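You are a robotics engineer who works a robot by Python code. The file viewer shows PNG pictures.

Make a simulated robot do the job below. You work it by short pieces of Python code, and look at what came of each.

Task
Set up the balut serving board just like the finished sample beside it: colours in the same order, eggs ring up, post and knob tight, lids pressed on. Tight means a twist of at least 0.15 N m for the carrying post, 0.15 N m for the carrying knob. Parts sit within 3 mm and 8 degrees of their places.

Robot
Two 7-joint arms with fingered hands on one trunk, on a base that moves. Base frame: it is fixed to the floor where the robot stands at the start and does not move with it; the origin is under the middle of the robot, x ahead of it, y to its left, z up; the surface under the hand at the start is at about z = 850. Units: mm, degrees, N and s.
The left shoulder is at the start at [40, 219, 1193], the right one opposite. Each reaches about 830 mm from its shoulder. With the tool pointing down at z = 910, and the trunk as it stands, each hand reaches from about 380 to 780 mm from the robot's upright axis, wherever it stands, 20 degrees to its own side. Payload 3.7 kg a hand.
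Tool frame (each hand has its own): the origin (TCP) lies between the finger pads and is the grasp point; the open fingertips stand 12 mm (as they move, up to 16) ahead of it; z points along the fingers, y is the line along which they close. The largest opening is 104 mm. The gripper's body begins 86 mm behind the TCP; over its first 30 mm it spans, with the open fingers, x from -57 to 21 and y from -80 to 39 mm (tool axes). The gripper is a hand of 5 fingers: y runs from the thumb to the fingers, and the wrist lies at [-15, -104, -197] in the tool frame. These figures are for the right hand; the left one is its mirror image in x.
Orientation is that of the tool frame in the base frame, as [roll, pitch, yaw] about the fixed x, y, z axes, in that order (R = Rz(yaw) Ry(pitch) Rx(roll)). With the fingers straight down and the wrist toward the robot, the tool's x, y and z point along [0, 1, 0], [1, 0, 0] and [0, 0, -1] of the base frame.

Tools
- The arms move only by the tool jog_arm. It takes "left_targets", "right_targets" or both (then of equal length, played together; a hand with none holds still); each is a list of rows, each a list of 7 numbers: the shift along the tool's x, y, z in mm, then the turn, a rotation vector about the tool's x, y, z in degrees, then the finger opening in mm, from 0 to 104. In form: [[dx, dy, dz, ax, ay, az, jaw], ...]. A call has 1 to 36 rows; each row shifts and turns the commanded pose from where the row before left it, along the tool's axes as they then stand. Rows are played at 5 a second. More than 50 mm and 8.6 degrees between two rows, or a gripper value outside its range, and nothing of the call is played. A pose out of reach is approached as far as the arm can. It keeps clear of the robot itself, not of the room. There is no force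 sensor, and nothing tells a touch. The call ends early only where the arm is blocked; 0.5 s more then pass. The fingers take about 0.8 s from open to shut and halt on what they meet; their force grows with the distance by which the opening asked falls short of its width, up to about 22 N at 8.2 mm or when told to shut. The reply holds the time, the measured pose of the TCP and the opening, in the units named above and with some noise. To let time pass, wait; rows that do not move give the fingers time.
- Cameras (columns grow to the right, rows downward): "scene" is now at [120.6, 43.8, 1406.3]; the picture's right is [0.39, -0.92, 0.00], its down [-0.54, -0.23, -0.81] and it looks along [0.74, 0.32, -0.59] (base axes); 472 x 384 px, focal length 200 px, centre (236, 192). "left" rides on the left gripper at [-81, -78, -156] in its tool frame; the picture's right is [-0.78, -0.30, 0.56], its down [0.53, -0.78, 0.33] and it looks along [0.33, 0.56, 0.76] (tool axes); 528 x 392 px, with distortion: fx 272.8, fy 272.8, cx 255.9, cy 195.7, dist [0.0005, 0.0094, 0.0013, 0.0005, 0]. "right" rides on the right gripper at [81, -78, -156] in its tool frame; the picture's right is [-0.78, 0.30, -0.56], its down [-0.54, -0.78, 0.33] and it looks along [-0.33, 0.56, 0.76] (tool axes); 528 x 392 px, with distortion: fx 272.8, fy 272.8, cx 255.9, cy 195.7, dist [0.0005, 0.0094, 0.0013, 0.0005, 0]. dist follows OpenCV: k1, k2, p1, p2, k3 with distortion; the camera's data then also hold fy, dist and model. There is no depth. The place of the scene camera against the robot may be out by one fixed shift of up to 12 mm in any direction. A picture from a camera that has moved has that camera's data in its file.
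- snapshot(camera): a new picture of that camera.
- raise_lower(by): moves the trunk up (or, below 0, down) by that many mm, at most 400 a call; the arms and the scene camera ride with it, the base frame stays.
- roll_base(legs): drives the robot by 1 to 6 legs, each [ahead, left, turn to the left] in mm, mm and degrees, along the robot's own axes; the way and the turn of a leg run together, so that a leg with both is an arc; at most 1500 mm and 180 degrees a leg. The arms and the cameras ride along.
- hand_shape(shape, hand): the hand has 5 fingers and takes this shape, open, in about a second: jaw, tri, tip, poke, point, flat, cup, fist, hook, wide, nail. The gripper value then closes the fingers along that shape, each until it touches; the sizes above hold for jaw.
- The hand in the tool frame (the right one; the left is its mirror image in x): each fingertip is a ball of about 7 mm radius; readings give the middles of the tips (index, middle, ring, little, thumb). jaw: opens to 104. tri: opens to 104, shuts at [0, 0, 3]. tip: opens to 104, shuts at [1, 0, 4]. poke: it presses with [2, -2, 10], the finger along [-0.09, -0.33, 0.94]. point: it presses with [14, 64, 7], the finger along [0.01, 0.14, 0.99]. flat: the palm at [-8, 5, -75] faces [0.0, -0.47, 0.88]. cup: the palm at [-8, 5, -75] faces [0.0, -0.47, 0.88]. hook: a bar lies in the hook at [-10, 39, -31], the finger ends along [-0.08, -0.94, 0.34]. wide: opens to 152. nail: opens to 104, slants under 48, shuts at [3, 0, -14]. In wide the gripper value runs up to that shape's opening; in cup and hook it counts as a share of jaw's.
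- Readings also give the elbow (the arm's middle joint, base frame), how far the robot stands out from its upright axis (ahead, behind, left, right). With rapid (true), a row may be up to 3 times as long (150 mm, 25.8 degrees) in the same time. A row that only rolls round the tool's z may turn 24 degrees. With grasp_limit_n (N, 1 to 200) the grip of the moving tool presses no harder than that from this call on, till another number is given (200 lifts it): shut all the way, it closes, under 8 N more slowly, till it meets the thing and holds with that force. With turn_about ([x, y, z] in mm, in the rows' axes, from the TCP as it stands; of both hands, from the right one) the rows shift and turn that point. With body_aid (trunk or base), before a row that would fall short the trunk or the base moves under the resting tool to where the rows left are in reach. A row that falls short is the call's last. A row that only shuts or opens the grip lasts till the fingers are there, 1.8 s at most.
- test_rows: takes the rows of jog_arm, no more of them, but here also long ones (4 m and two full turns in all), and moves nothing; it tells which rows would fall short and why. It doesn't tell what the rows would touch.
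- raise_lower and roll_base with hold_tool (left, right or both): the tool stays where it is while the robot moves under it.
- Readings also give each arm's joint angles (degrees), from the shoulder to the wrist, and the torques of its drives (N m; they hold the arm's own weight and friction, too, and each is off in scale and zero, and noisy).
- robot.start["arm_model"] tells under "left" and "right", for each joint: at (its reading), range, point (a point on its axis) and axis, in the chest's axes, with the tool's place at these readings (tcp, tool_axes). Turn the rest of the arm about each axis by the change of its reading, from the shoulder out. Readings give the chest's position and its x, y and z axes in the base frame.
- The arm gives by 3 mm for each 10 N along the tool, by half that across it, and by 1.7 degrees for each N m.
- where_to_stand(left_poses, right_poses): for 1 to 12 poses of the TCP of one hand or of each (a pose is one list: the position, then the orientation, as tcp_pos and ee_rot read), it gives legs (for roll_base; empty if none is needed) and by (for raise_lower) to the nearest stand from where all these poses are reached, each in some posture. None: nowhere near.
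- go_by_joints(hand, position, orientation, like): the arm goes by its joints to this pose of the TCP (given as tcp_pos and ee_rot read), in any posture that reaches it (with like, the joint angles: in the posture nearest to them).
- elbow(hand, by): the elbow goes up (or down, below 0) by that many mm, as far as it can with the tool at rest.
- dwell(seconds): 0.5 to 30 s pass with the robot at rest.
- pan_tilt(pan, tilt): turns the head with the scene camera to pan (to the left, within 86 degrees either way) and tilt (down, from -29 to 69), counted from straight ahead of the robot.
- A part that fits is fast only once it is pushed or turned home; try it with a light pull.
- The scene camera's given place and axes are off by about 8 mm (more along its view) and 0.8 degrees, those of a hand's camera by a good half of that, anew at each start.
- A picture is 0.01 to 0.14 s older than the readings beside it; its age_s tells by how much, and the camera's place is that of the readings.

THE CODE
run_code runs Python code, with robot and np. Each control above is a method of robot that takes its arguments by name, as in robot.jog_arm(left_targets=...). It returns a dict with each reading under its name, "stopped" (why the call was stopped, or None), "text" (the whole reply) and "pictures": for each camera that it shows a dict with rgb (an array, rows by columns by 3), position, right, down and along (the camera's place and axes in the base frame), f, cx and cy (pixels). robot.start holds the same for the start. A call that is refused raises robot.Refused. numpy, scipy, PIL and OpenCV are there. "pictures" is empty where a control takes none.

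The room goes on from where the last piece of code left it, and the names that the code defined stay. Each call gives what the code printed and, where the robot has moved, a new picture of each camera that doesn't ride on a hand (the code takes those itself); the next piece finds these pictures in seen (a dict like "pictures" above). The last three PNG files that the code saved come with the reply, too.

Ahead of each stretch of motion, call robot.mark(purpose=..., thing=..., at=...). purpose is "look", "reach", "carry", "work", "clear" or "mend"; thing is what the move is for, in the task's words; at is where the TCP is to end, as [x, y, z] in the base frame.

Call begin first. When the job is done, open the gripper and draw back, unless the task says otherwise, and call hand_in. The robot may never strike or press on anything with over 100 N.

Request:
begin()

```text
The code runs in /workdir/runs/start0.
time_s: 0.0
left_tcp_pos: [406.2, 299.1, 1101.6]
left_ee_rot: [-179.9, 0.0, 90.0]
left_opening: 103.6
left_shape: jaw
left_fingertips: [[-5.3, 57.9, 3.3], [10.7, 59.2, 3.7], [28.2, 59.1, -0.1], [43.2, 56.7, -19.3], [-0.3, -59.5, 1.7]]
left_joint angles: [62.5, 71.8, -32.9, 129.8, 73.4, -95.7, 47.9]
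left_joint torques: [6.3, 5.15, 4.06, -1.04, -0.45, 0.65, 0.0]
left_elbow: [145.3, 516.9, 1157.1]
right_tcp_pos: [588.6, -41.3, 1152.7]
right_ee_rot: [-179.9, -0.1, 90.0]
right_opening: 103.3
right_shape: jaw
right_fingertips: [[6.3, 58.2, 3.7], [-10.9, 59.8, 4.0], [-27.4, 58.7, -0.1], [-43.0, 56.5, -19.5], [0.4, -58.6, 2.2]]
right_joint angles: [101.1, 17.8, -76.6, 79.2, -115.0, 89.8, -121.5]
right_joint torques: [20.32, -0.03, 7.36, -1.07, -0.37, -0.3, 0.04]
right_elbow: [342.4, -296.7, 1256.5]
trunk travel left (down, up): [-430.0, 42.0]
robot x, y, heading: [1.4, -0.8, -0.0]
stands out: [665.0, 322.0, 594.0, 368.0]
chest position: [2.3, 2.4, 1192.1]
chest axes: [[1.0, 0.0, -0.0023], [0.0, 1.0, -0.0014], [0.0023, 0.0014, 1.0]]
head pan, tilt: [23.2, 35.8]
at 0 s; pictures: scene
```

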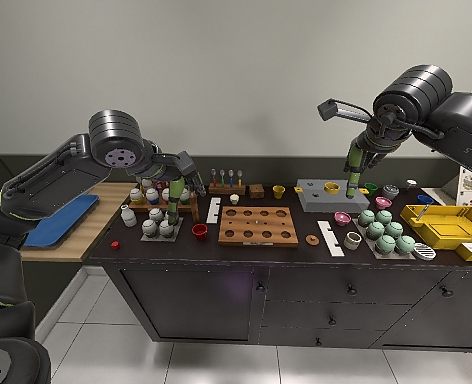

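```python
import numpy as np, cv2, os, pickle
from PIL import Image
print(robot.start.keys())
print(robot.start['arm_model'])
def save(p,name,scale=2,crop=None):
    im=p['rgb']
    if crop: im=im[crop[1]:crop[3],crop[0]:crop[2]]
    im=cv2.resize(im,None,fx=scale,fy=scale,interpolation=cv2.INTER_CUBIC)
    Image.fromarray(im).save(name)
P={}
for c in ['scene','left','right']:
    r=robot.snapshot(camera=c)
    P[c]=r['pictures'][c]
    print({k:v for k,v in P[c].items() if k!='rgb'})
save(P['scene'],'s.png',4,(90,140,472,300))
save(P['left'],'l.png',2)
save(P['right'],'r.png',2)
print(os.getcwd())
```

```text
dict_keys(['stopped', 'text', 'time_s', 'left_tcp_pos', 'left_ee_rot', 'left_opening', 'left_shape', 'left_fingertips', 'left_joint angles', 'left_joint torques', 'left_elbow', 'right_tcp_pos', 'right_ee_rot', 'right_opening', 'right_shape', 'right_fingertips', 'right_joint angles', 'right_joint torques', 'right_elbow', 'trunk travel left (down, up)', 'robot x, y, heading', 'stands out', 'chest position', 'chest axes', 'head pan, tilt', 'pictures', 'arm_model'])
{'left': {'at': [62.53, 71.8, -32.93, 129.75, 73.39, -95.71, 47.86], 'range': [[-66.0, 170.0], [-23.0, 147.0], [-147.0, 147.0], [2.0, 144.0], [-164.0, 164.0], [-115.0, 115.0], [-172.0, 172.0]], 'point': [[37.2, 148.9, 0.9], [37.2, 217.5, 1.0], [63.6, 307.9, -12.5], [142.1, 515.4, -33.9], [201.4, 458.6, 15.5], [295.3, 311.6, 111.4], [328.5, 311.7, 67.6]], 'axis': [[0.0, -1.0, -0.0014], [0.4593, -0.0013, 0.8883], [-0.2775, -0.9502, 0.1421], [0.4586, -0.261, -0.8495], [-0.4716, 0.7387, -0.4816], [-0.5906, -0.6701, -0.4495], [-0.6046, -0.0014, 0.7965]], 'slides': [False, False, False, False, False, False, False], 'tcp': [400.4, 296.9, -85.5], 'tool_axes': [[-0.0001, 1.0, 0.0017], [1.0, 0.0001, 0.0035], [0.0035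, 0.0017, -1.0]]}, 'right': {'at': [101.12, 17.81, -76.65, 79.23, -115.05, 89.85, -121.47], 'range': [[-66.0, 170.0], [-23.0, 147.0], [-147.0, 147.0], [2.0, 144.0], [-164.0, 164.0], [-115.0, 115.0], [-172.0, 172.0]], 'point': [[37.2, -152.3, 0.5], [37.2, -220.8, 0.4], [126.1, -250.0, 18.0], [338.3, -299.4, 64.9], [394.8, -229.0, 97.0], [477.9, -59.3, 159.8], [511.1, -59.2, 116.0]], 'axis': [[0.0, -1.0, -0.0014], [0.1952, 0.0014, -0.9808], [0.9337, -0.3062, 0.1854], [-0.2592, -0.2212, 0.9402], [0.417, 0.8524, 0.3155], [-0.6795, 0.5229, -0.5146], [0.6047, 0.002, -0.7965]], 'slides': [False, False, False, False, False, False, False], 'tcp': [583.0, -43.9, -37.0], 'tool_axes': [[-0.0004, 1.0, 0.0022], [1.0, 0.0004, 0.0036], [0.0036, 0.0022, -1.0]]}}
{'position': array([ 120.6,   43.8, 1406.3]), 'right': array([ 3.946e-01, -9.189e-01,  4.000e-04]), 'down': array([-0.5397, -0.2321, -0.8093]), 'along': array([ 0.7437,  0.3191, -0.5874]), 'f': 199.6, 'cx': 236.0, 'cy': 192.0, 'age_s': 0.044}
{'position': array([ 327.5,  217.7, 1259.5]), 'right': array([-0.2989, -0.7771, -0.5539]), 'down': array([-0.777 ,  0.5351, -0.3316]), 'along': array([ 0.5542,  0.3312, -0.7638]), 'f': 272.8, 'cx': 255.9, 'cy': 195.7, 'fy': 272.8, 'dist': array([0.0005, 0.0094, 0.0013, 0.0005, 0.    ]), 'model': 'radial', 'age_s': 0.03}
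{'position': array([ 510.3,   39. , 1307.1]), 'right': array([ 0.2958, -0.777 ,  0.5558]), 'down': array([-0.7775, -0.5338, -0.3325]), 'along': array([ 0.555 , -0.3338, -0.7619]), 'f': 272.8, 'cx': 255.9, 'cy': 195.7, 'fy': 272.8, 'dist': array([0.0005, 0.0094, 0.0013, 0.0005, 0.    ]), 'model': 'radial', 'age_s': 0.047}
/workdir/runs/start0
at 0 s; pictures: s.png, l.png, r.png
```

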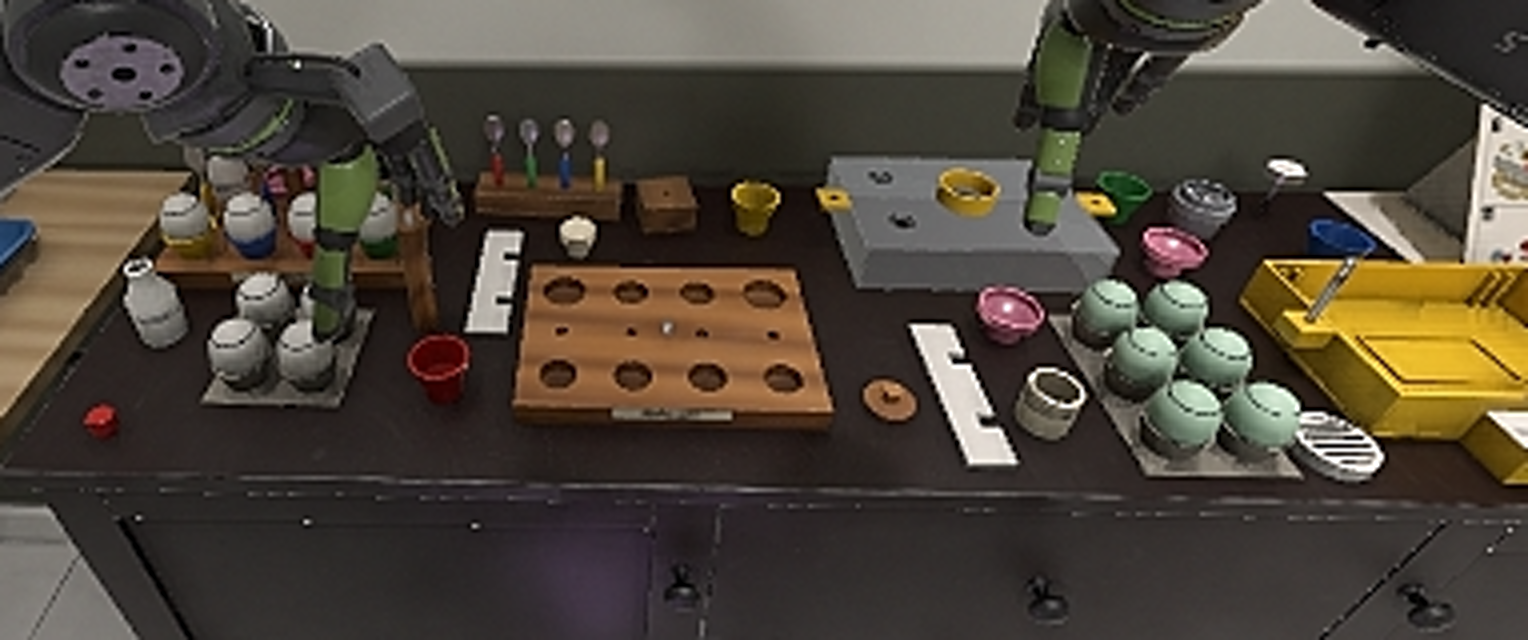

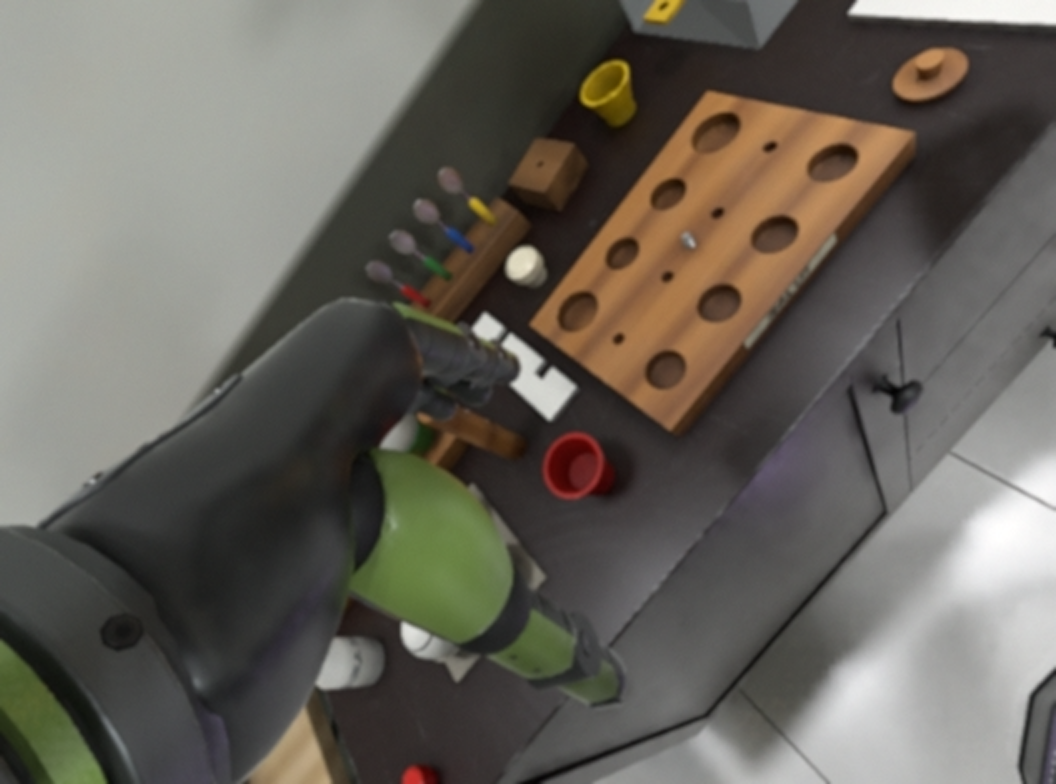

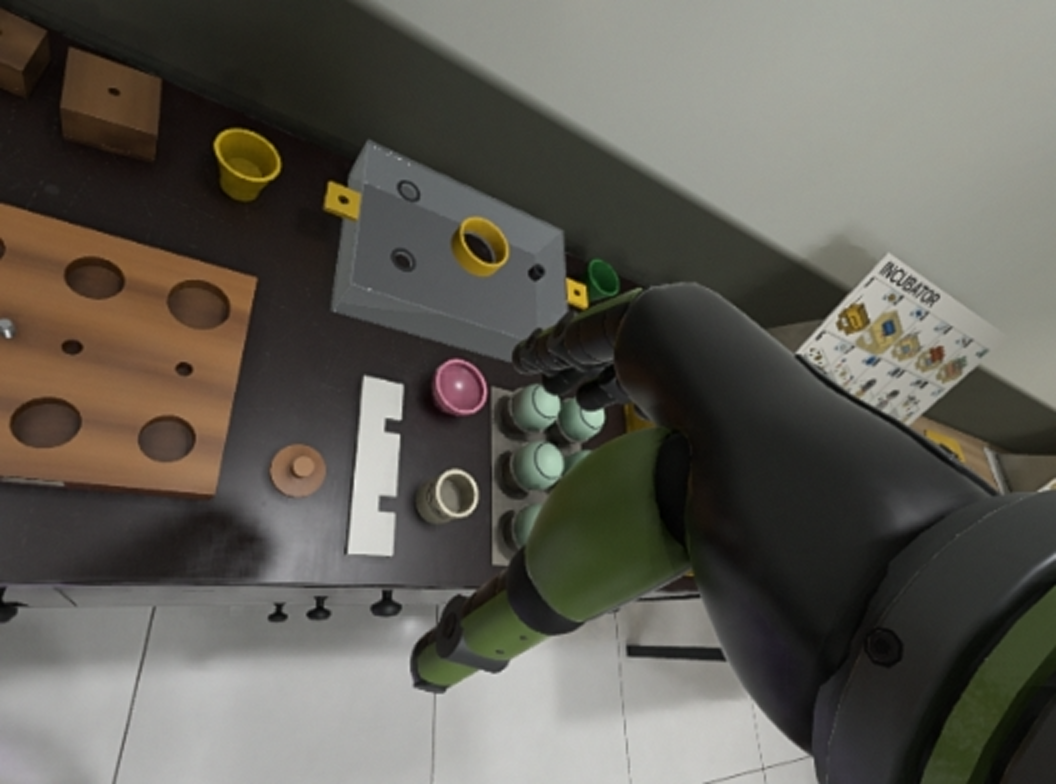

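```python
from scipy.spatial.transform import Rotation as Rot
np.set_printoptions(precision=1,suppress=True,linewidth=160)
def KD(p):
    K=np.array([[p['f'],0,p['cx']],[0,p.get('fy',p['f']),p['cy']],[0,0,1.]])
    return K,np.array(p.get('dist',np.zeros(5)),float)
def camR(p): return np.array([p['right'],p['down'],p['along']],float).T
def ray(p,uv):
    K,D=KD(p)
    n=cv2.undistortPoints(np.array([[uv]],float),K,D)[0,0]
    d=camR(p)@np.array([n[0],n[1],1]); return np.array(p['position'],float),d/np.linalg.norm(d)
def onz(p,uv,z):
    o,d=ray(p,uv); return o+d*(z-o[2])/d[2]
def proj(p,X):
    K,D=KD(p); X=np.atleast_2d(np.array(X,float))
    Xc=(X-np.array(p['position']))@camR(p)
    uv,_=cv2.projectPoints(Xc,np.zeros(3),np.zeros(3),K,D); return uv[:,0]
def tri(*obs):
    A=np.zeros((3,3));b=np.zeros(3);rs=[]
    for p,uv in obs:
        o,d=ray(p,uv);M=np.eye(3)-np.outer(d,d);A+=M;b+=M@o;rs.append((o,M))
    X=np.linalg.solve(A,b); return X,[round(float(np.linalg.norm(M@(X-o))),1) for o,M in rs]
def snap(c,n=4):
    ps=[robot.snapshot(camera=c)['pictures'][c] for i in range(n)]
    p=dict(ps[-1]); p['rgb']=np.clip(np.mean([q['rgb'].astype(float) for q in ps],0)+.5,0,255).astype(np.uint8)
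    for k in ['position','right','down','along']: p[k]=np.mean([q[k] for q in ps],0)
    return p
def zoom(p,name,crop,scale=6,grid=10,pts=None,gamma=1.0):
    x0,y0,x1,y1=crop
    im=p['rgb'][y0:y1,x0:x1]
    if gamma!=1: im=(255*(im/255.)**gamma).astype(np.uint8)
    im=cv2.resize(im,None,fx=scale,fy=scale,interpolation=cv2.INTER_CUBIC).copy()
    if grid:
        for x in range((x0//grid+1)*grid,x1,grid):
            X=int((x-x0+.5)*scale); cv2.line(im,(X,0),(X,8),(0,255,255),1); cv2.putText(im,str(x),(X-12,20),0,.35,(0,255,255),1)
        for y in range((y0//grid+1)*grid,y1,grid):
            Y=int((y-y0+.5)*scale); cv2.line(im,(0,Y),(8,Y),(0,255,255),1); cv2.putText(im,str(y),(10,Y+4),0,.35,(0,255,255),1)
    if pts is not None:
        for u,v in pts:
            cv2.circle(im,(int(round((u-x0+.5)*scale)),int(round((v-y0+.5)*scale))),1,(0,255,0),-1)
    Image.fromarray(im).save(name)
S0=snap('scene',8);L0=snap('left',6);R0=snap('right',6)
zoom(S0,'a.png',(100,150,240,260),10,gamma=.8)
zoom(S0,'b.png',(200,150,380,270),8,gamma=.8)
zoom(S0,'c.png',(330,150,472,280),9,gamma=.8)
for n,uv in dict(bFL=(218.5,241),bFR=(297.5,242),bBR=(288,207),bBL=(223,206),red=(199.5,240),bottle=(129,225),cap=(115,247),eggtray=(141,240),sampleL=(128,213),post=(196,222),yellow=(278,198),block=(256,198),knob=(312,242),pink1=(342,225),pink2=(383,209),green=(370,195),blue=(424,205),shaker=(234,204),spoons=(227,194)).items():
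    print(n,onz(S0,uv,850))
```

```text
bFL [528.6 286.3 850. ]
bFR [634.7  28.2 850. ]
bBR [812.4  97.2 850. ]
bBL [707.9 357.  850. ]
red [505.9 350.6 850. ]
bottle [462.2 640.1 850. ]
cap [364.7 601.2 850. ]
eggtray [423.6 542.1 850. ]
sampleL [512.1 698.6 850. ]
post [578.4 411.2 850. ]
yellow [857.8 151.8 850. ]
block [818.2 243.9 850. ]
knob [654.9 -18.8 850. ]
pink1 [ 787.3 -116.1  850. ]
pink2 [ 958.7 -276.2  850. ]
green [1049.3 -235.9  850. ]
blue [1059.9 -444.5  850. ]
shaker [739.2 318.7 850. ]
spoons [793.6 378.4 850. ]
at 0 s; pictures: a.png, b.png, c.png
```

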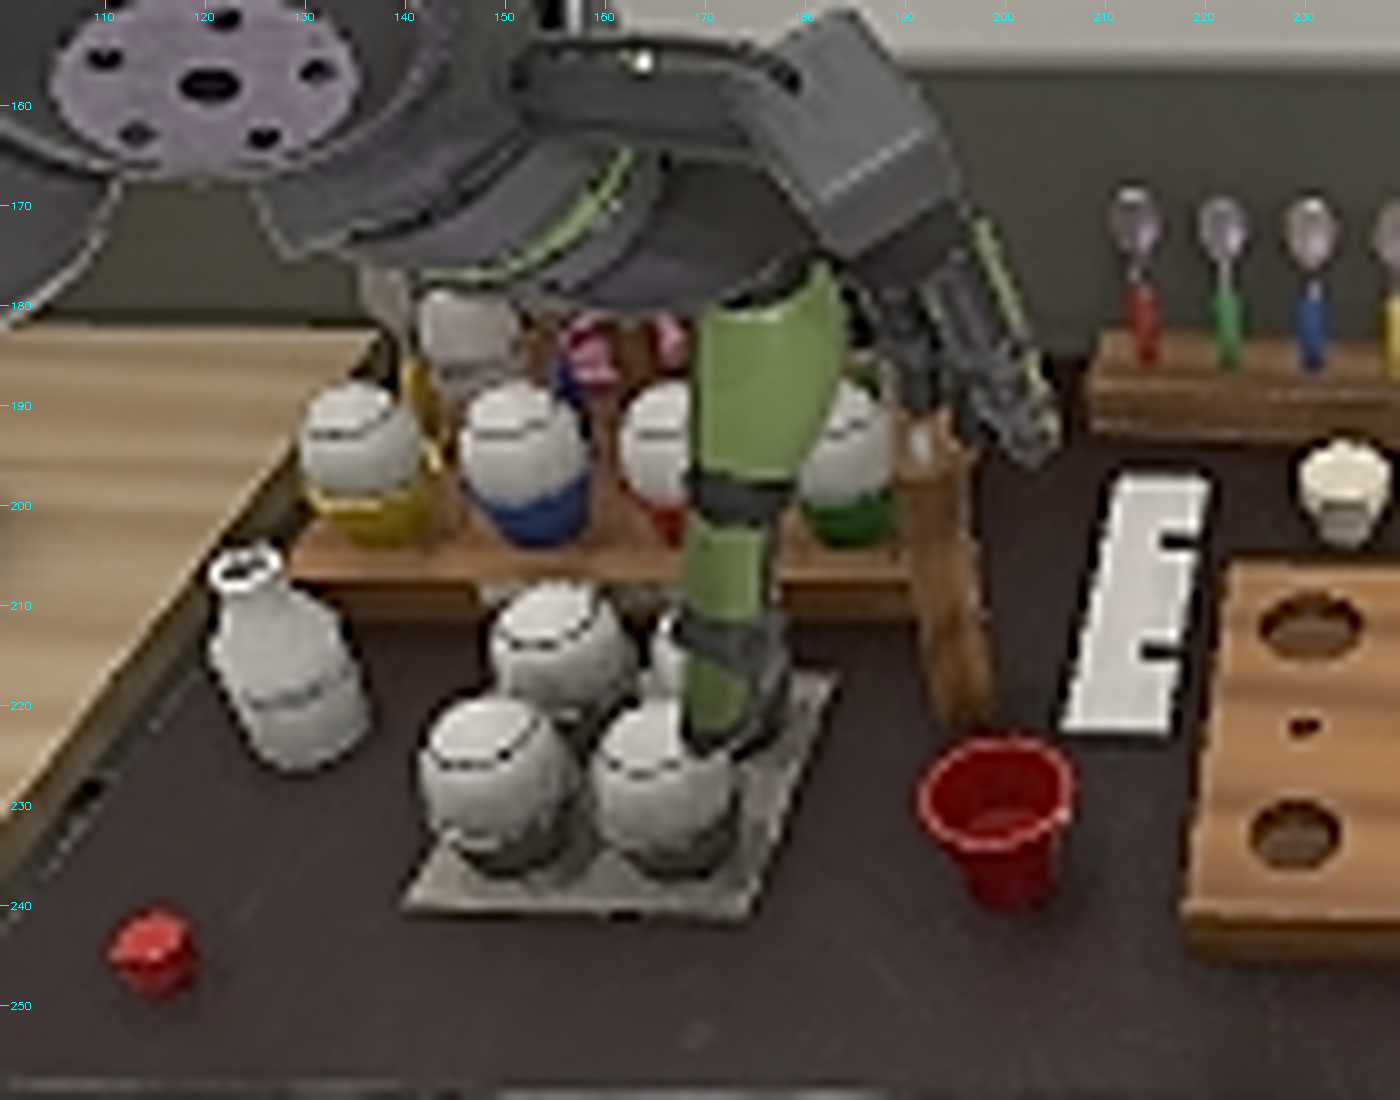

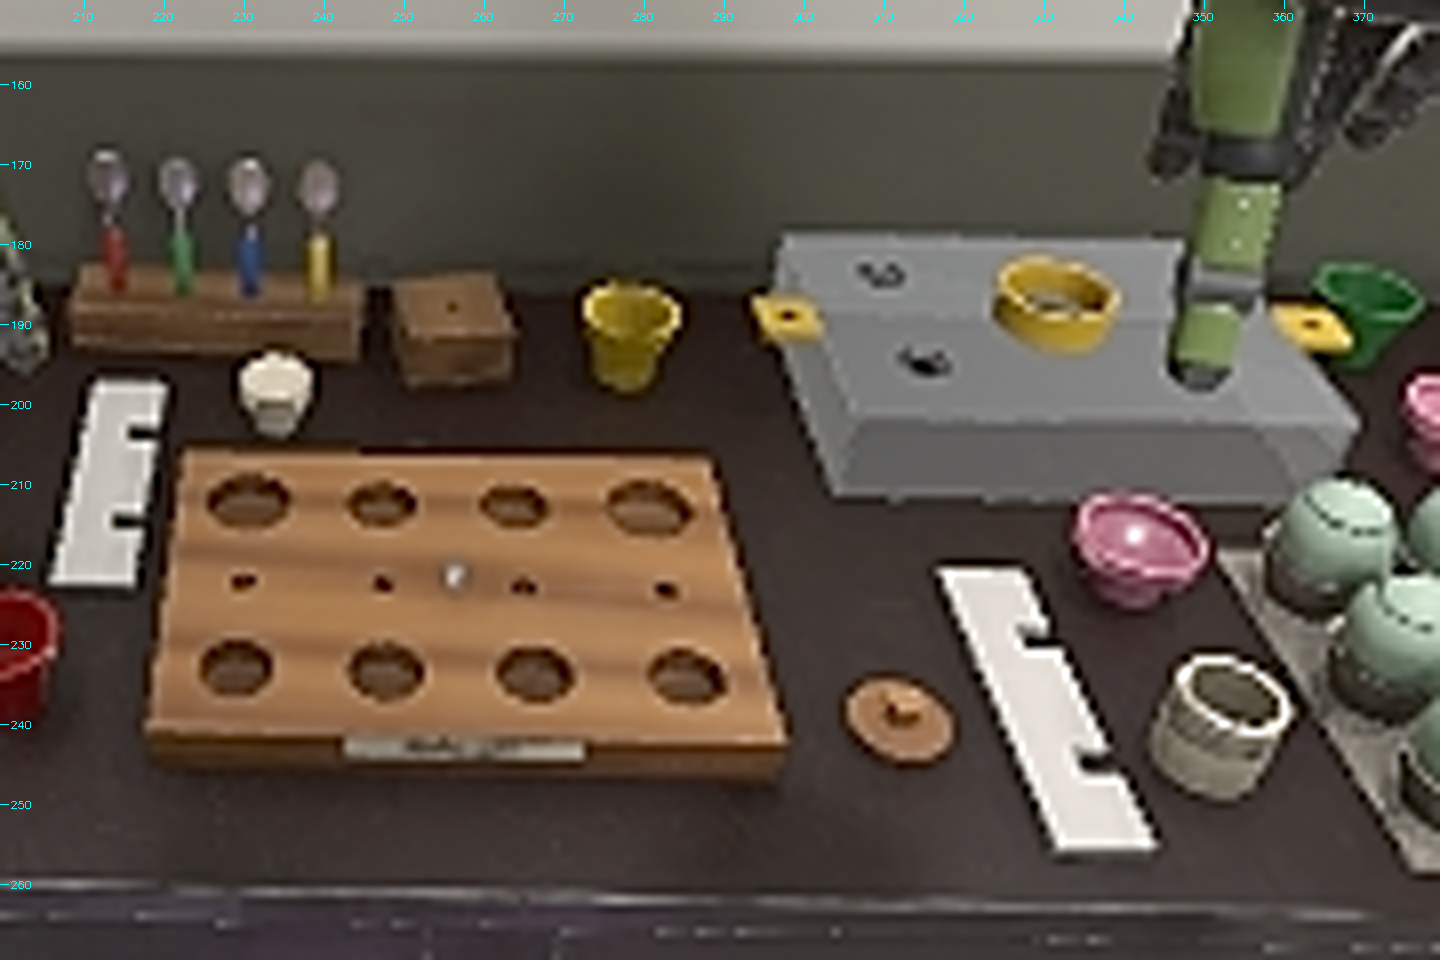

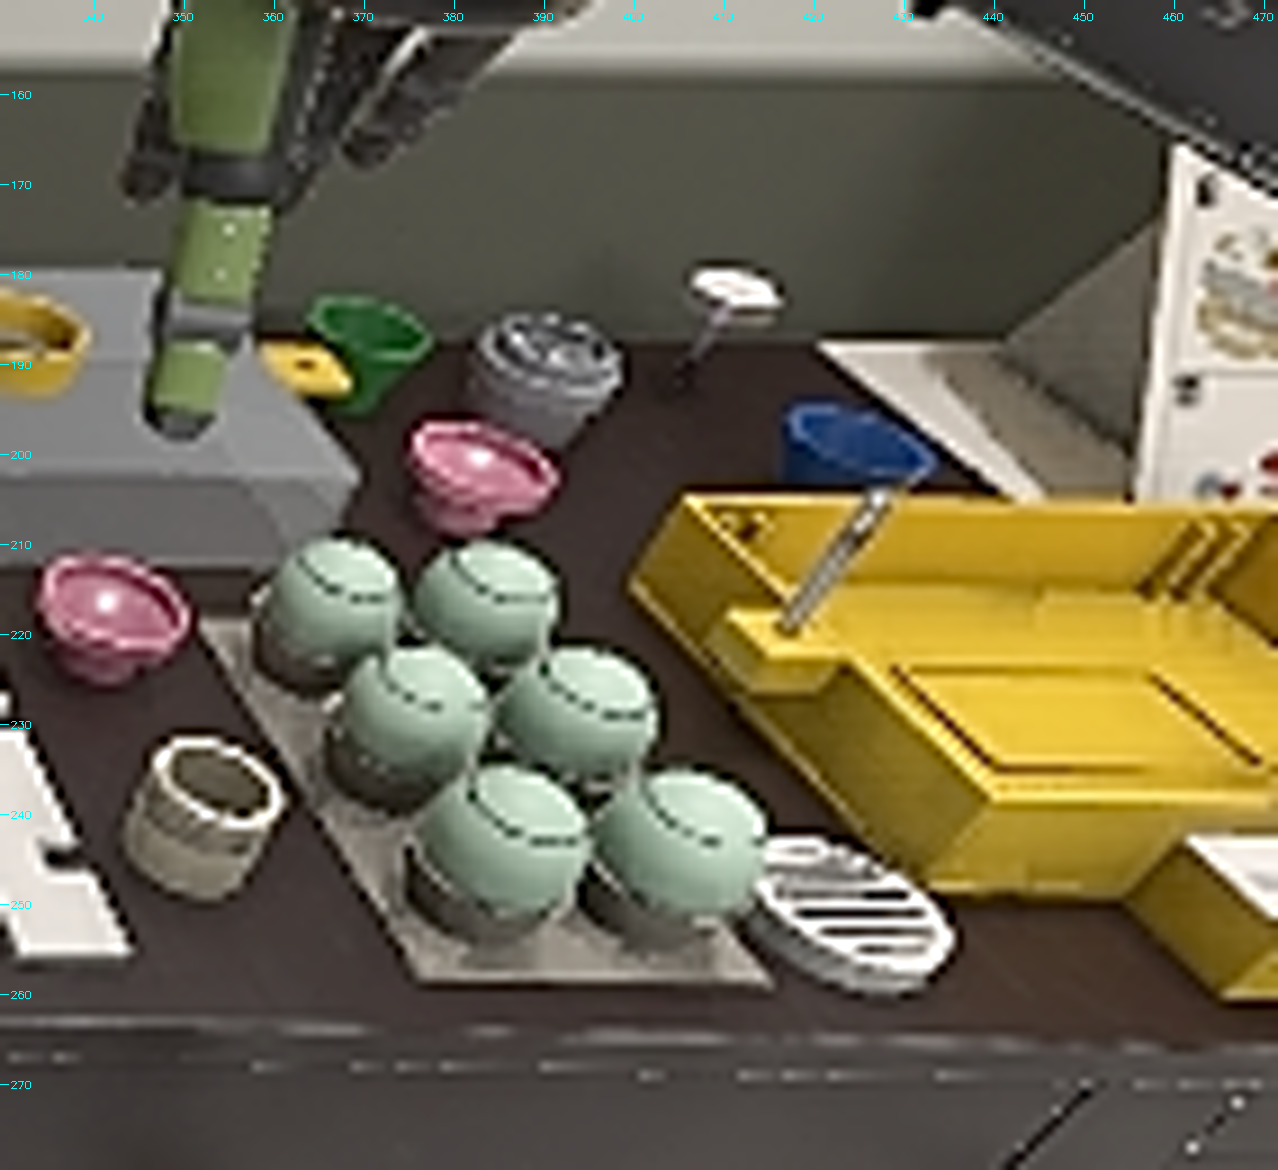

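```python
zoom(L0,'a.png',(170,10,500,260),4,grid=20)
zoom(R0,'b.png',(0,0,330,300),4,grid=20)
zoom(S0,'c.png',(0,100,472,384),3,grid=20,gamma=.7)
```

```text
at 0 s; pictures: a.png, b.png, c.png
```

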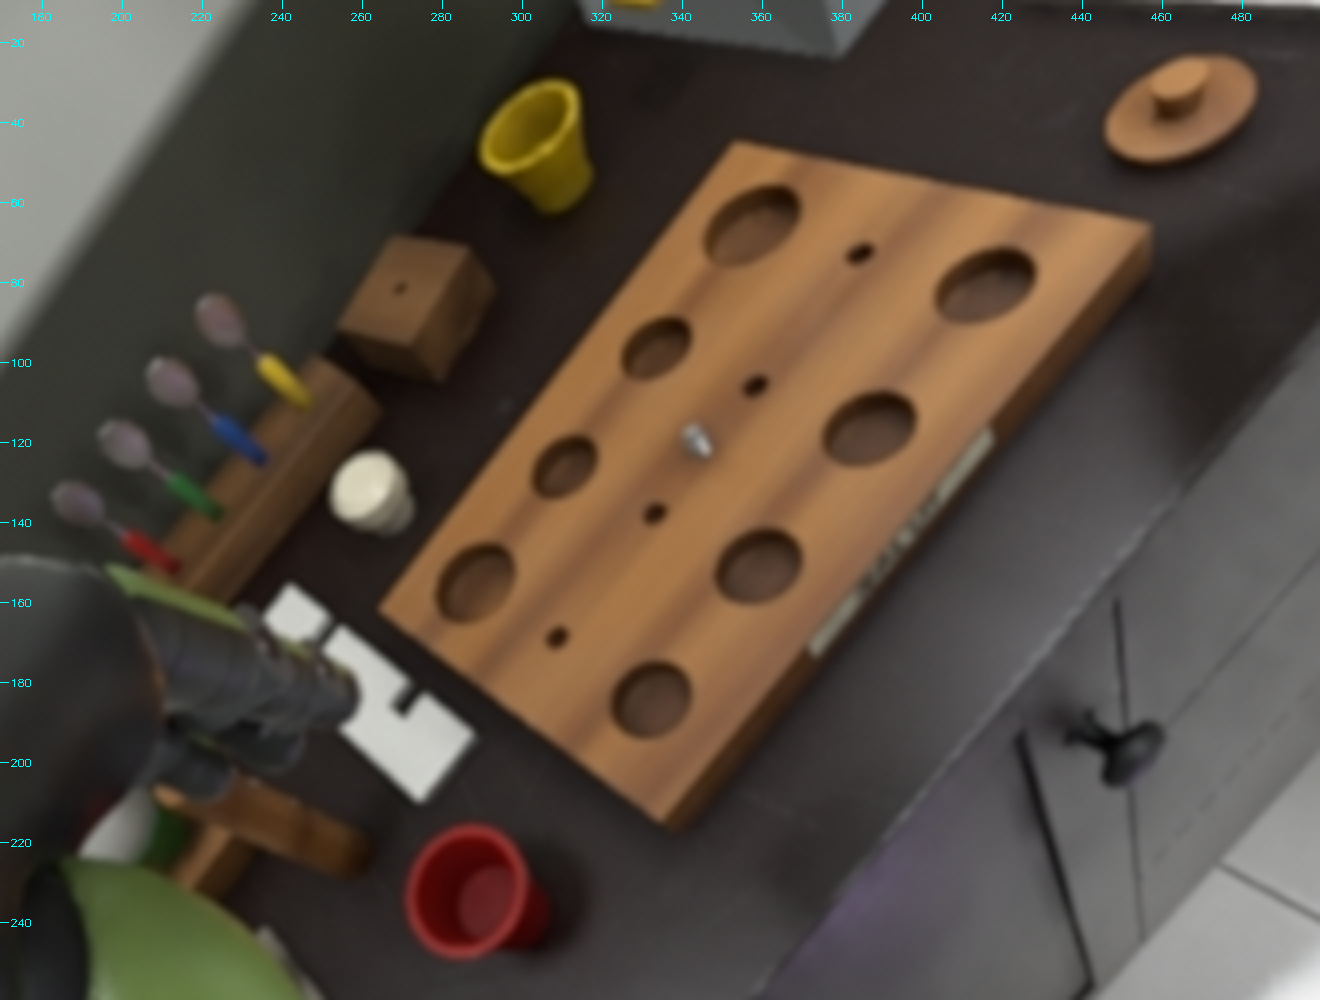

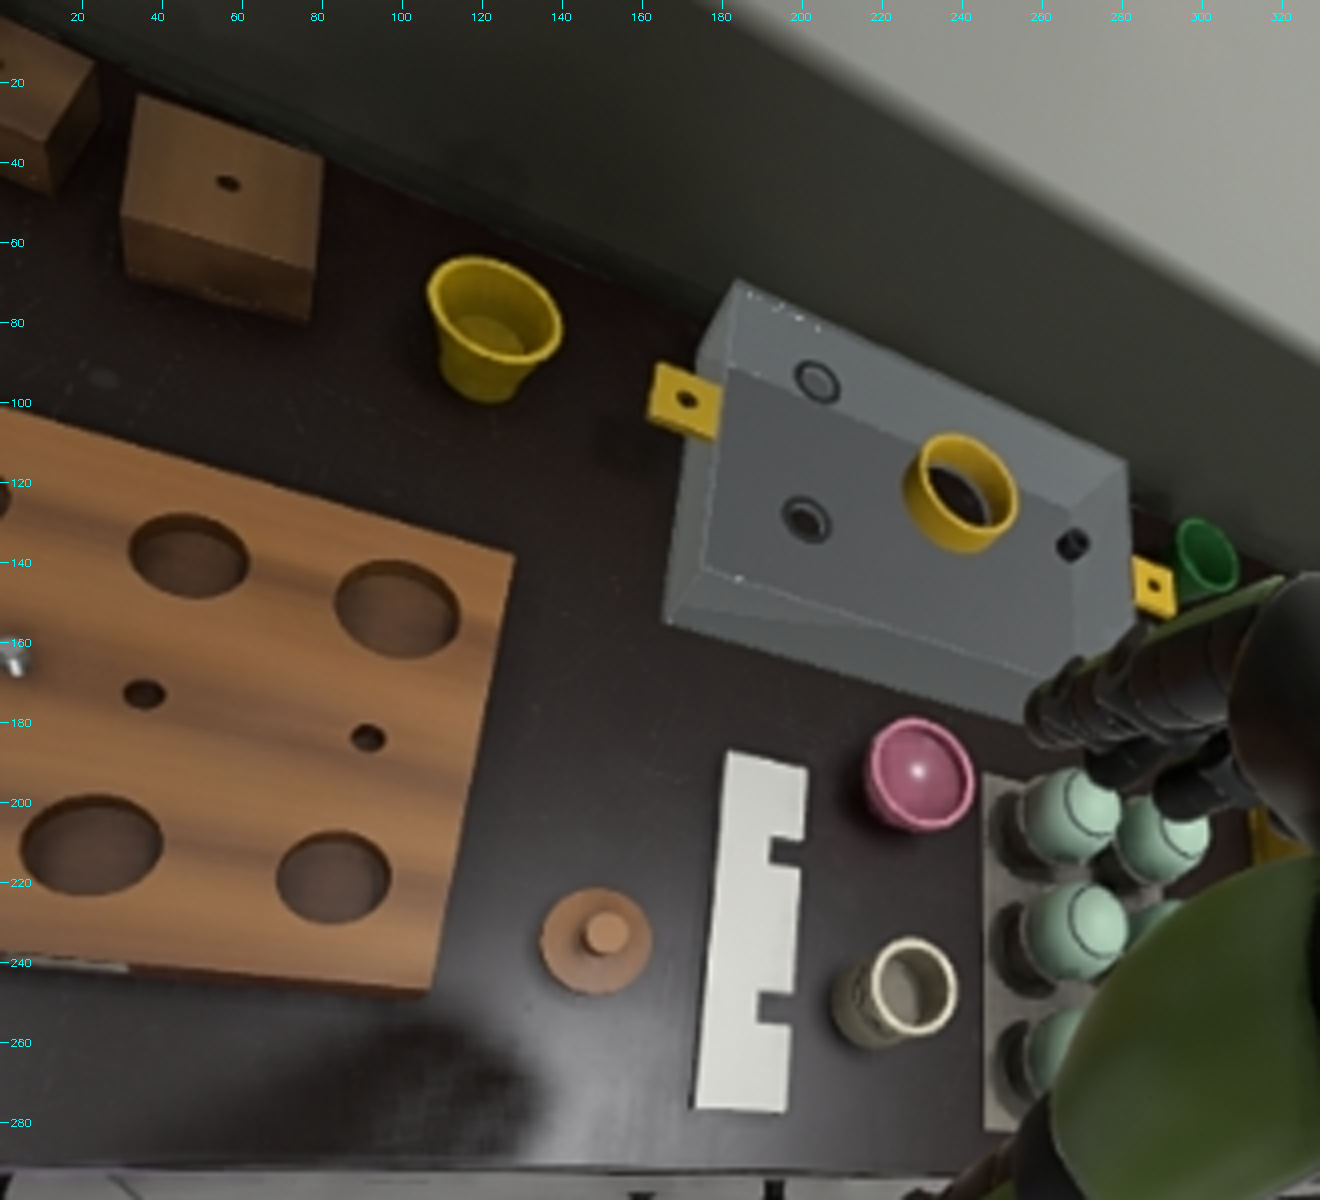

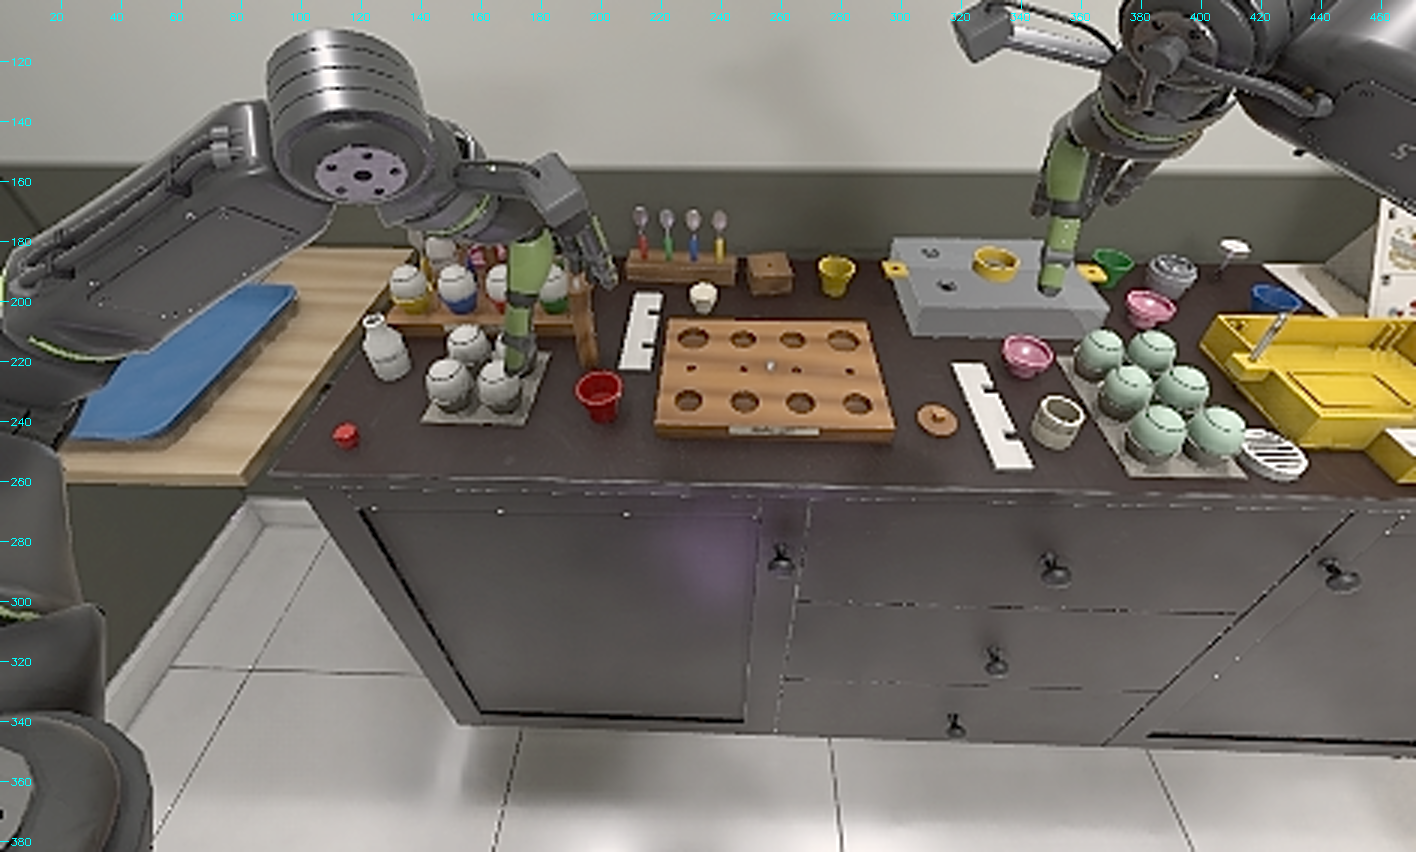

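```python
def Z(x0,y0,s): return lambda X,Y:(x0+X/s-.5,y0+Y/s-.5)
l=Z(170,10,4);r_=Z(0,0,4);s=Z(200,150,8);s2=Z(100,150,10)
TH=np.radians(22.3);EV=np.array([np.cos(TH),np.sin(TH),0]);EW=np.array([-np.sin(TH),np.cos(TH),0]);EZ=np.array([0,0,1.])
def T(X): X=np.array(X); return np.array([X@EV,X@EW,X[2]])   # table frame: v ahead, w left
def B(t): return t[0]*EV+t[1]*EW+t[2]*EZ
obs={'BR':[(L0,l(735,141)),(R0,r_(514,555)),(S0,s(712,458))],
'FR':[(L0,l(1152,226)),(R0,r_(432,990)),(S0,s(789,741))],
'h4':[(L0,l(860,253)),(R0,r_(368,738)),(S0,s(666,590))],
'h3':[(L0,l(755,386)),(R0,r_(144,694)),(S0,s(524,586))],
'h2':[(L0,l(655,514)),(S0,s(383,584))],
'h1':[(L0,l(557,638)),(S0,s(244,581))],
'FL':[(L0,l(665,824)),(S0,s(146,733))],
'BL':[(L0,l(378,607)),(S0,s(183,451))],
'lidtop':[(L0,l(1180,79)),(R0,r_(606,932))],
'block':[(L0,l(400,289)),(R0,r_(228,183)),(S0,s(452,306))],
'yellow':[(L0,l(531,126)),(R0,r_(495,310)),(S0,s(632,312))],
'knob':[(L0,l(363,487)),(S0,s(275,376))],
'red':[(L0,l(468,891)),(S0,s2(998,793))],
'spoonY':[(L0,l(220,320)),(S0,s(319,186))],
'spoonR':[(L0,l(78,505)),(S0,s(107,176))],
'pink':[(R0,r_(921,774)),(S0,s(1141,540))],
'jar':[(R0,r_(914,988)),(S0,s(1234,695))],
'strip':[(R0,r_(696,1108)),(S0,s(1056,853))],
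'green':[(R0,r_(1207,556)),(S0,s(1368,289))],
}
for k,o in obs.items():
    X,e=tri(*o);print(k,X,T(X),e, T(tri(*o[:2])[0]))
for uv in [(90,255),(300,262),(460,267),(300,186),(400,188),(138,182)]: print(T(onz(S0,uv,850)))
```

```text
BR [768.1  97.7 880. ] [ 747.7 -201.   880. ] [8.1, 5.7, 8.0] [ 750.6 -199.4  872.7]
FR [602.1  30.5 877.6] [ 568.6 -200.3  877.6] [8.1, 5.1, 6.4] [ 569.7 -200.4  868.3]
h4 [670.1  96.9 878. ] [ 656.8 -164.6  878. ] [7.3, 5.1, 5.7] [ 658.7 -163.7  871.1]
h3 [645.8 157.2 878.6] [657.1 -99.6 878.6] [7.8, 4.6, 5.7] [659.7 -98.2 870. ]
h2 [610.2 213.8 889.3] [645.7 -33.8 889.3] [6.2, 6.2] [645.7 -33.8 889.3]
h1 [580.8 270.  897.1] [639.8  29.4 897.1] [6.1, 6.1] [639.8  29.4 897.1]
FL [485.4 268.4 902. ] [550.9  64.1 902. ] [4.5, 4.5] [550.9  64.1 902. ]
BL [644.9 331.5 902.8] [722.5  62.  902.8] [5.9, 5.9] [722.5  62.  902.8]
lidtop [650.8 -11.  867.8] [ 598.  -257.1  867.8] [5.8, 5.8] [ 598.  -257.1  867.8]
block [833.4 257.2 888.2] [868.7 -78.3 888.2] [8.6, 5.1, 6.9] [874.1 -75.9 880.3]
yellow [852.1 160.5 898.4] [ 849.3 -174.8  898.4] [8.8, 5.8, 7.6] [ 853.2 -173.2  891.5]
knob [721.  316.4 897. ] [787.1  19.2 897. ] [7.9, 7.9] [787.1  19.2 897. ]
red [487.4 334.2 930.5] [577.7 124.3 930.5] [3.7, 3.7] [577.7 124.3 930.5]
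spoonY [843.3 339.3 938.5] [908.9  -6.1 938.5] [7.7, 7.7] [908.9  -6.1 938.5]
spoonR [782.2 443.4 953.5] [892.  113.4 953.5] [8.4, 8.4] [892.  113.4 953.5]
pink [ 791.  -100.4  883. ] [ 693.8 -393.1  883. ] [6.4, 6.4] [ 693.8 -393.1  883. ]
jar [ 690.1 -133.5  893.6] [ 587.9 -385.4  893.6] [5.9, 5.9] [ 587.9 -385.4  893.6]
strip [614.7 -79.  853.6] [ 538.8 -306.3  853.6] [4.4, 4.4] [ 538.8 -306.3  853.6]
green [1045.3 -212.7  895. ] [ 886.5 -593.4  895. ] [9.1, 9.1] [ 886.5 -593.4  895. ]
[531.8 483.9 850. ]
[ 516.7 -203.9  850. ]
[ 507.1 -700.   850. ]
[ 950.5 -308.9  850. ]
[ 941.3 -793.   850. ]
[972.8 507.8 850. ]
at 0 s; pictures: none, as the robot has not moved
```

```python
TH=np.radians(22.5);EV=np.array([np.cos(TH),np.sin(TH),0]);EW=np.array([-np.sin(TH),np.cos(TH),0])
ST=robot.start
VIEWS={'S0':(S0,ST),'L0':(L0,ST),'R0':(R0,ST)}
def leg_to(v,w,head=22.5):
    x,y,h=ST['robot x, y, heading']
    D=B([v,w,0])[:2]-np.array([x,y]);h=np.radians(h);th=np.radians(head)-h
    D=np.array([[np.cos(h),np.sin(h)],[-np.sin(h),np.cos(h)]])@D
    if abs(th)>1e-4:
        V=np.array([[np.sin(th),-(1-np.cos(th))],[1-np.cos(th),np.sin(th)]])/th
        D=np.linalg.solve(V,D)
    return [float(D[0]),float(D[1]),float(np.degrees(th))]
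robot.mark(purpose='reach',thing='balut serving board and its parts',at=B([546,299,1101]).tolist())
ST=robot.roll_base(legs=[leg_to(140,0)])
print(ST['text'])
ST=robot.pan_tilt(pan=0,tilt=45)
S1=snap('scene',8);L1=snap('left',6);R1=snap('right',6)
VIEWS.update(S1=(S1,ST),L1=(L1,ST),R1=(R1,ST))
zoom(S1,'a.png',(0,80,472,300),3,grid=20,gamma=.8)
zoom(L1,'b.png',(100,0,528,300),3,grid=20,gamma=.8)
zoom(R1,'c.png',(0,0,400,392),3,grid=20,gamma=.8)
```

```text
time_s: 2.2
left_tcp_pos: [389.0, 485.5, 1103.4]
left_ee_rot: [-179.8, 0.2, 112.3]
left_opening: 103.6
left_shape: jaw
left_fingertips: [[-5.3, 57.9, 3.3], [10.7, 59.2, 3.7], [28.2, 59.1, -0.1], [43.2, 56.7, -19.3], [-0.3, -59.5, 1.7]]
left_joint angles: [62.5, 71.8, -32.9, 129.8, 73.5, -95.8, 48.0]
left_joint torques: [6.64, 5.82, 4.31, -0.79, -0.38, 0.54, 0.05]
left_elbow: [65.7, 588.4, 1157.4]
right_tcp_pos: [688.6, 239.2, 1152.6]
right_ee_rot: [-179.8, 0.0, 112.2]
right_opening: 104.1
right_shape: jaw
right_fingertips: [[6.3, 58.2, 3.7], [-10.9, 59.8, 4.0], [-27.4, 58.7, -0.1], [-43.0, 56.5, -19.5], [0.4, -58.6, 2.2]]
right_joint angles: [101.1, 17.9, -76.7, 79.3, -115.0, 89.9, -121.5]
right_joint torques: [21.86, 1.22, 7.96, -1.01, -0.34, -0.22, 0.04]
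right_elbow: [555.6, -89.9, 1256.9]
trunk travel left (down, up): [-430.0, 42.0]
robot x, y, heading: [129.4, 52.2, 22.1]
stands out: [665.0, 322.0, 595.0, 368.0]
chest position: [130.0, 57.5, 1191.5]
chest axes: [[0.925, 0.3799, -0.0028], [-0.3799, 0.925, -0.0017], [0.0019, 0.0026, 1.0]]
head pan, tilt: [23.2, 35.8]
at 3 s; pictures: scene, a.png, b.png, c.png
```

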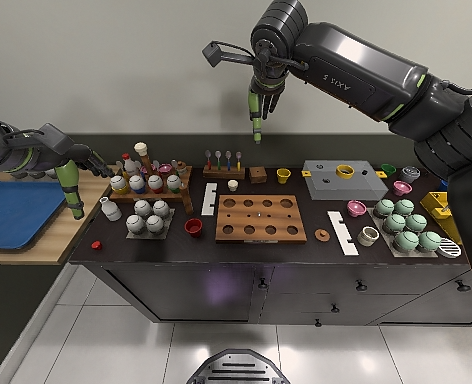

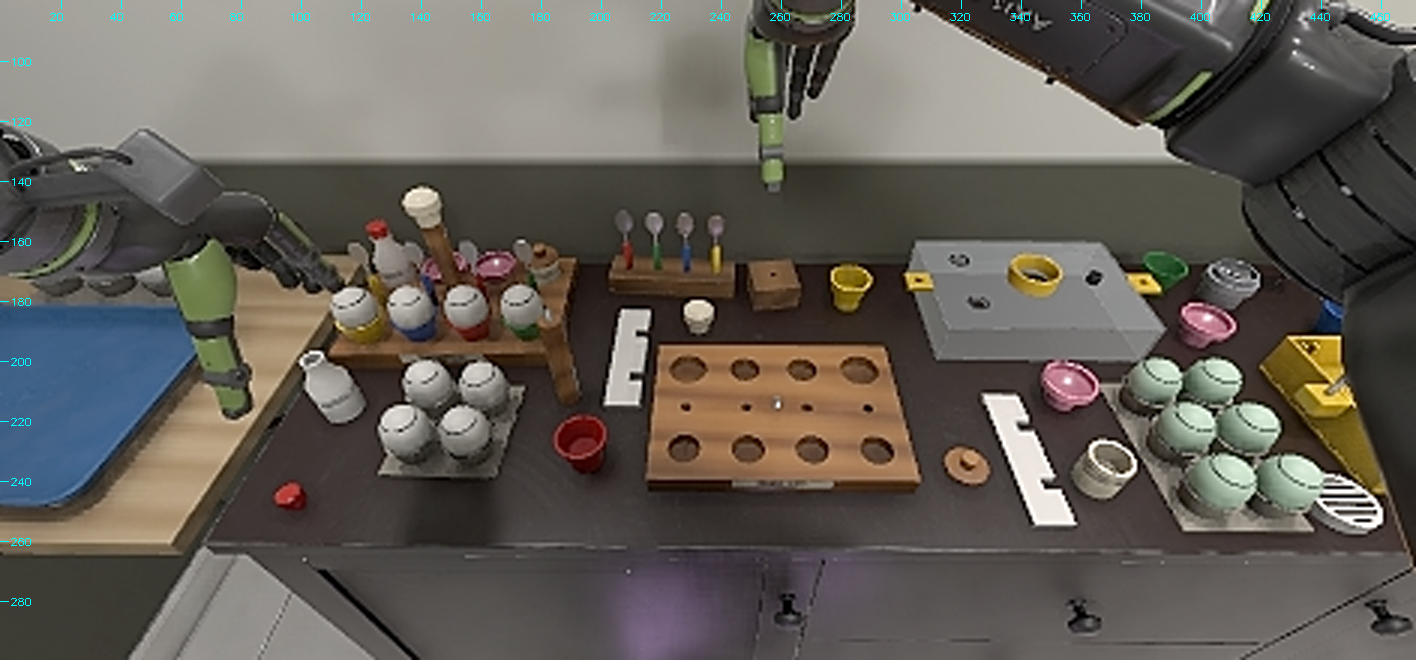

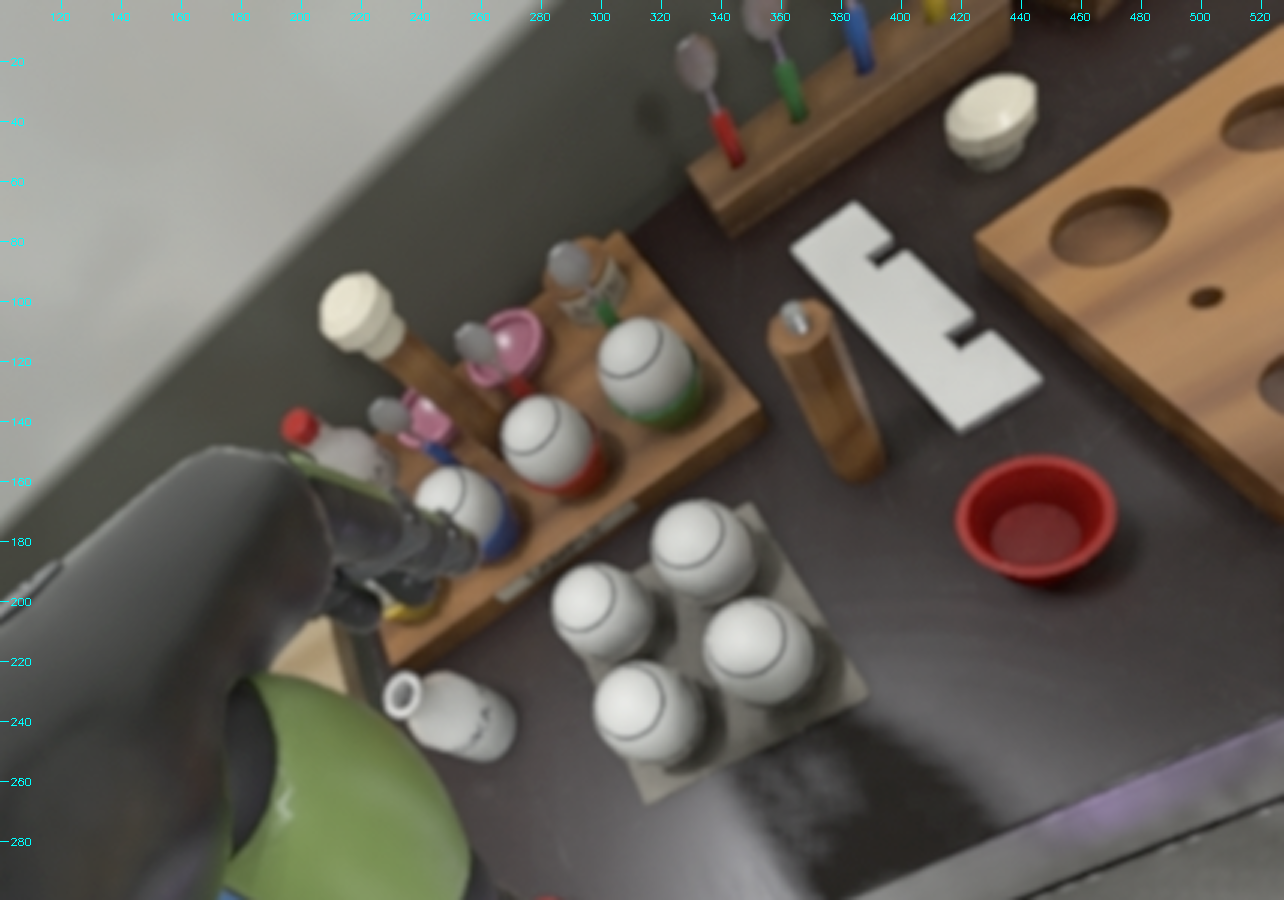

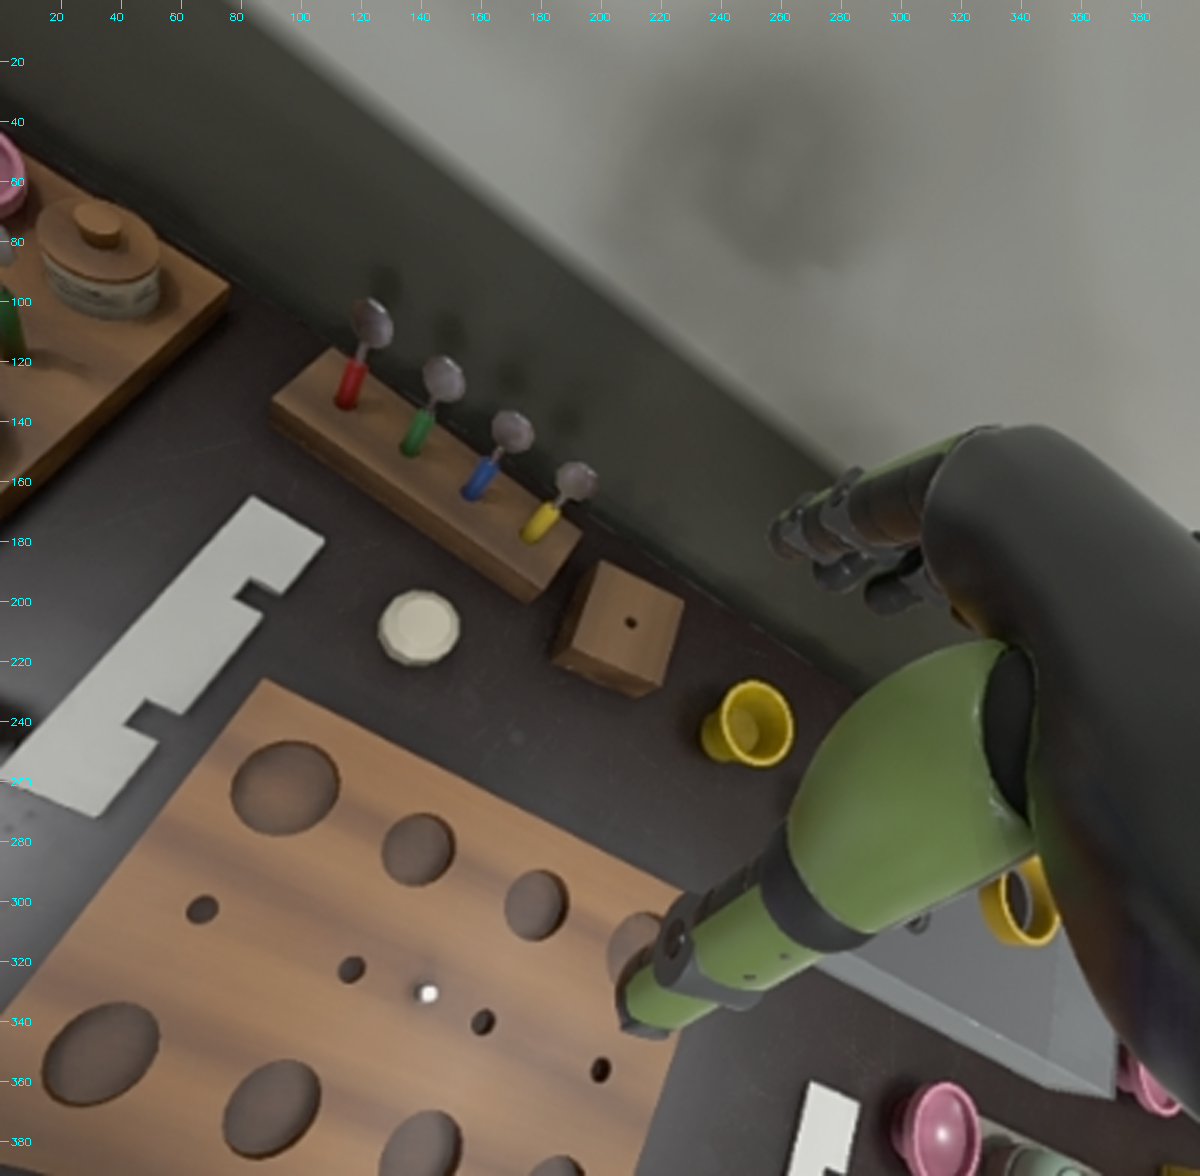

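```python
zoom(S1,'a.png',(90,135,215,255),10,grid=10,gamma=.8)
zoom(L1,'b.png',(180,60,410,280),6,grid=10,gamma=.8)
zoom(R1,'c.png',(0,40,230,240),6,grid=10,gamma=.7)
```

```text
at 3 s; pictures: a.png, b.png, c.png
```

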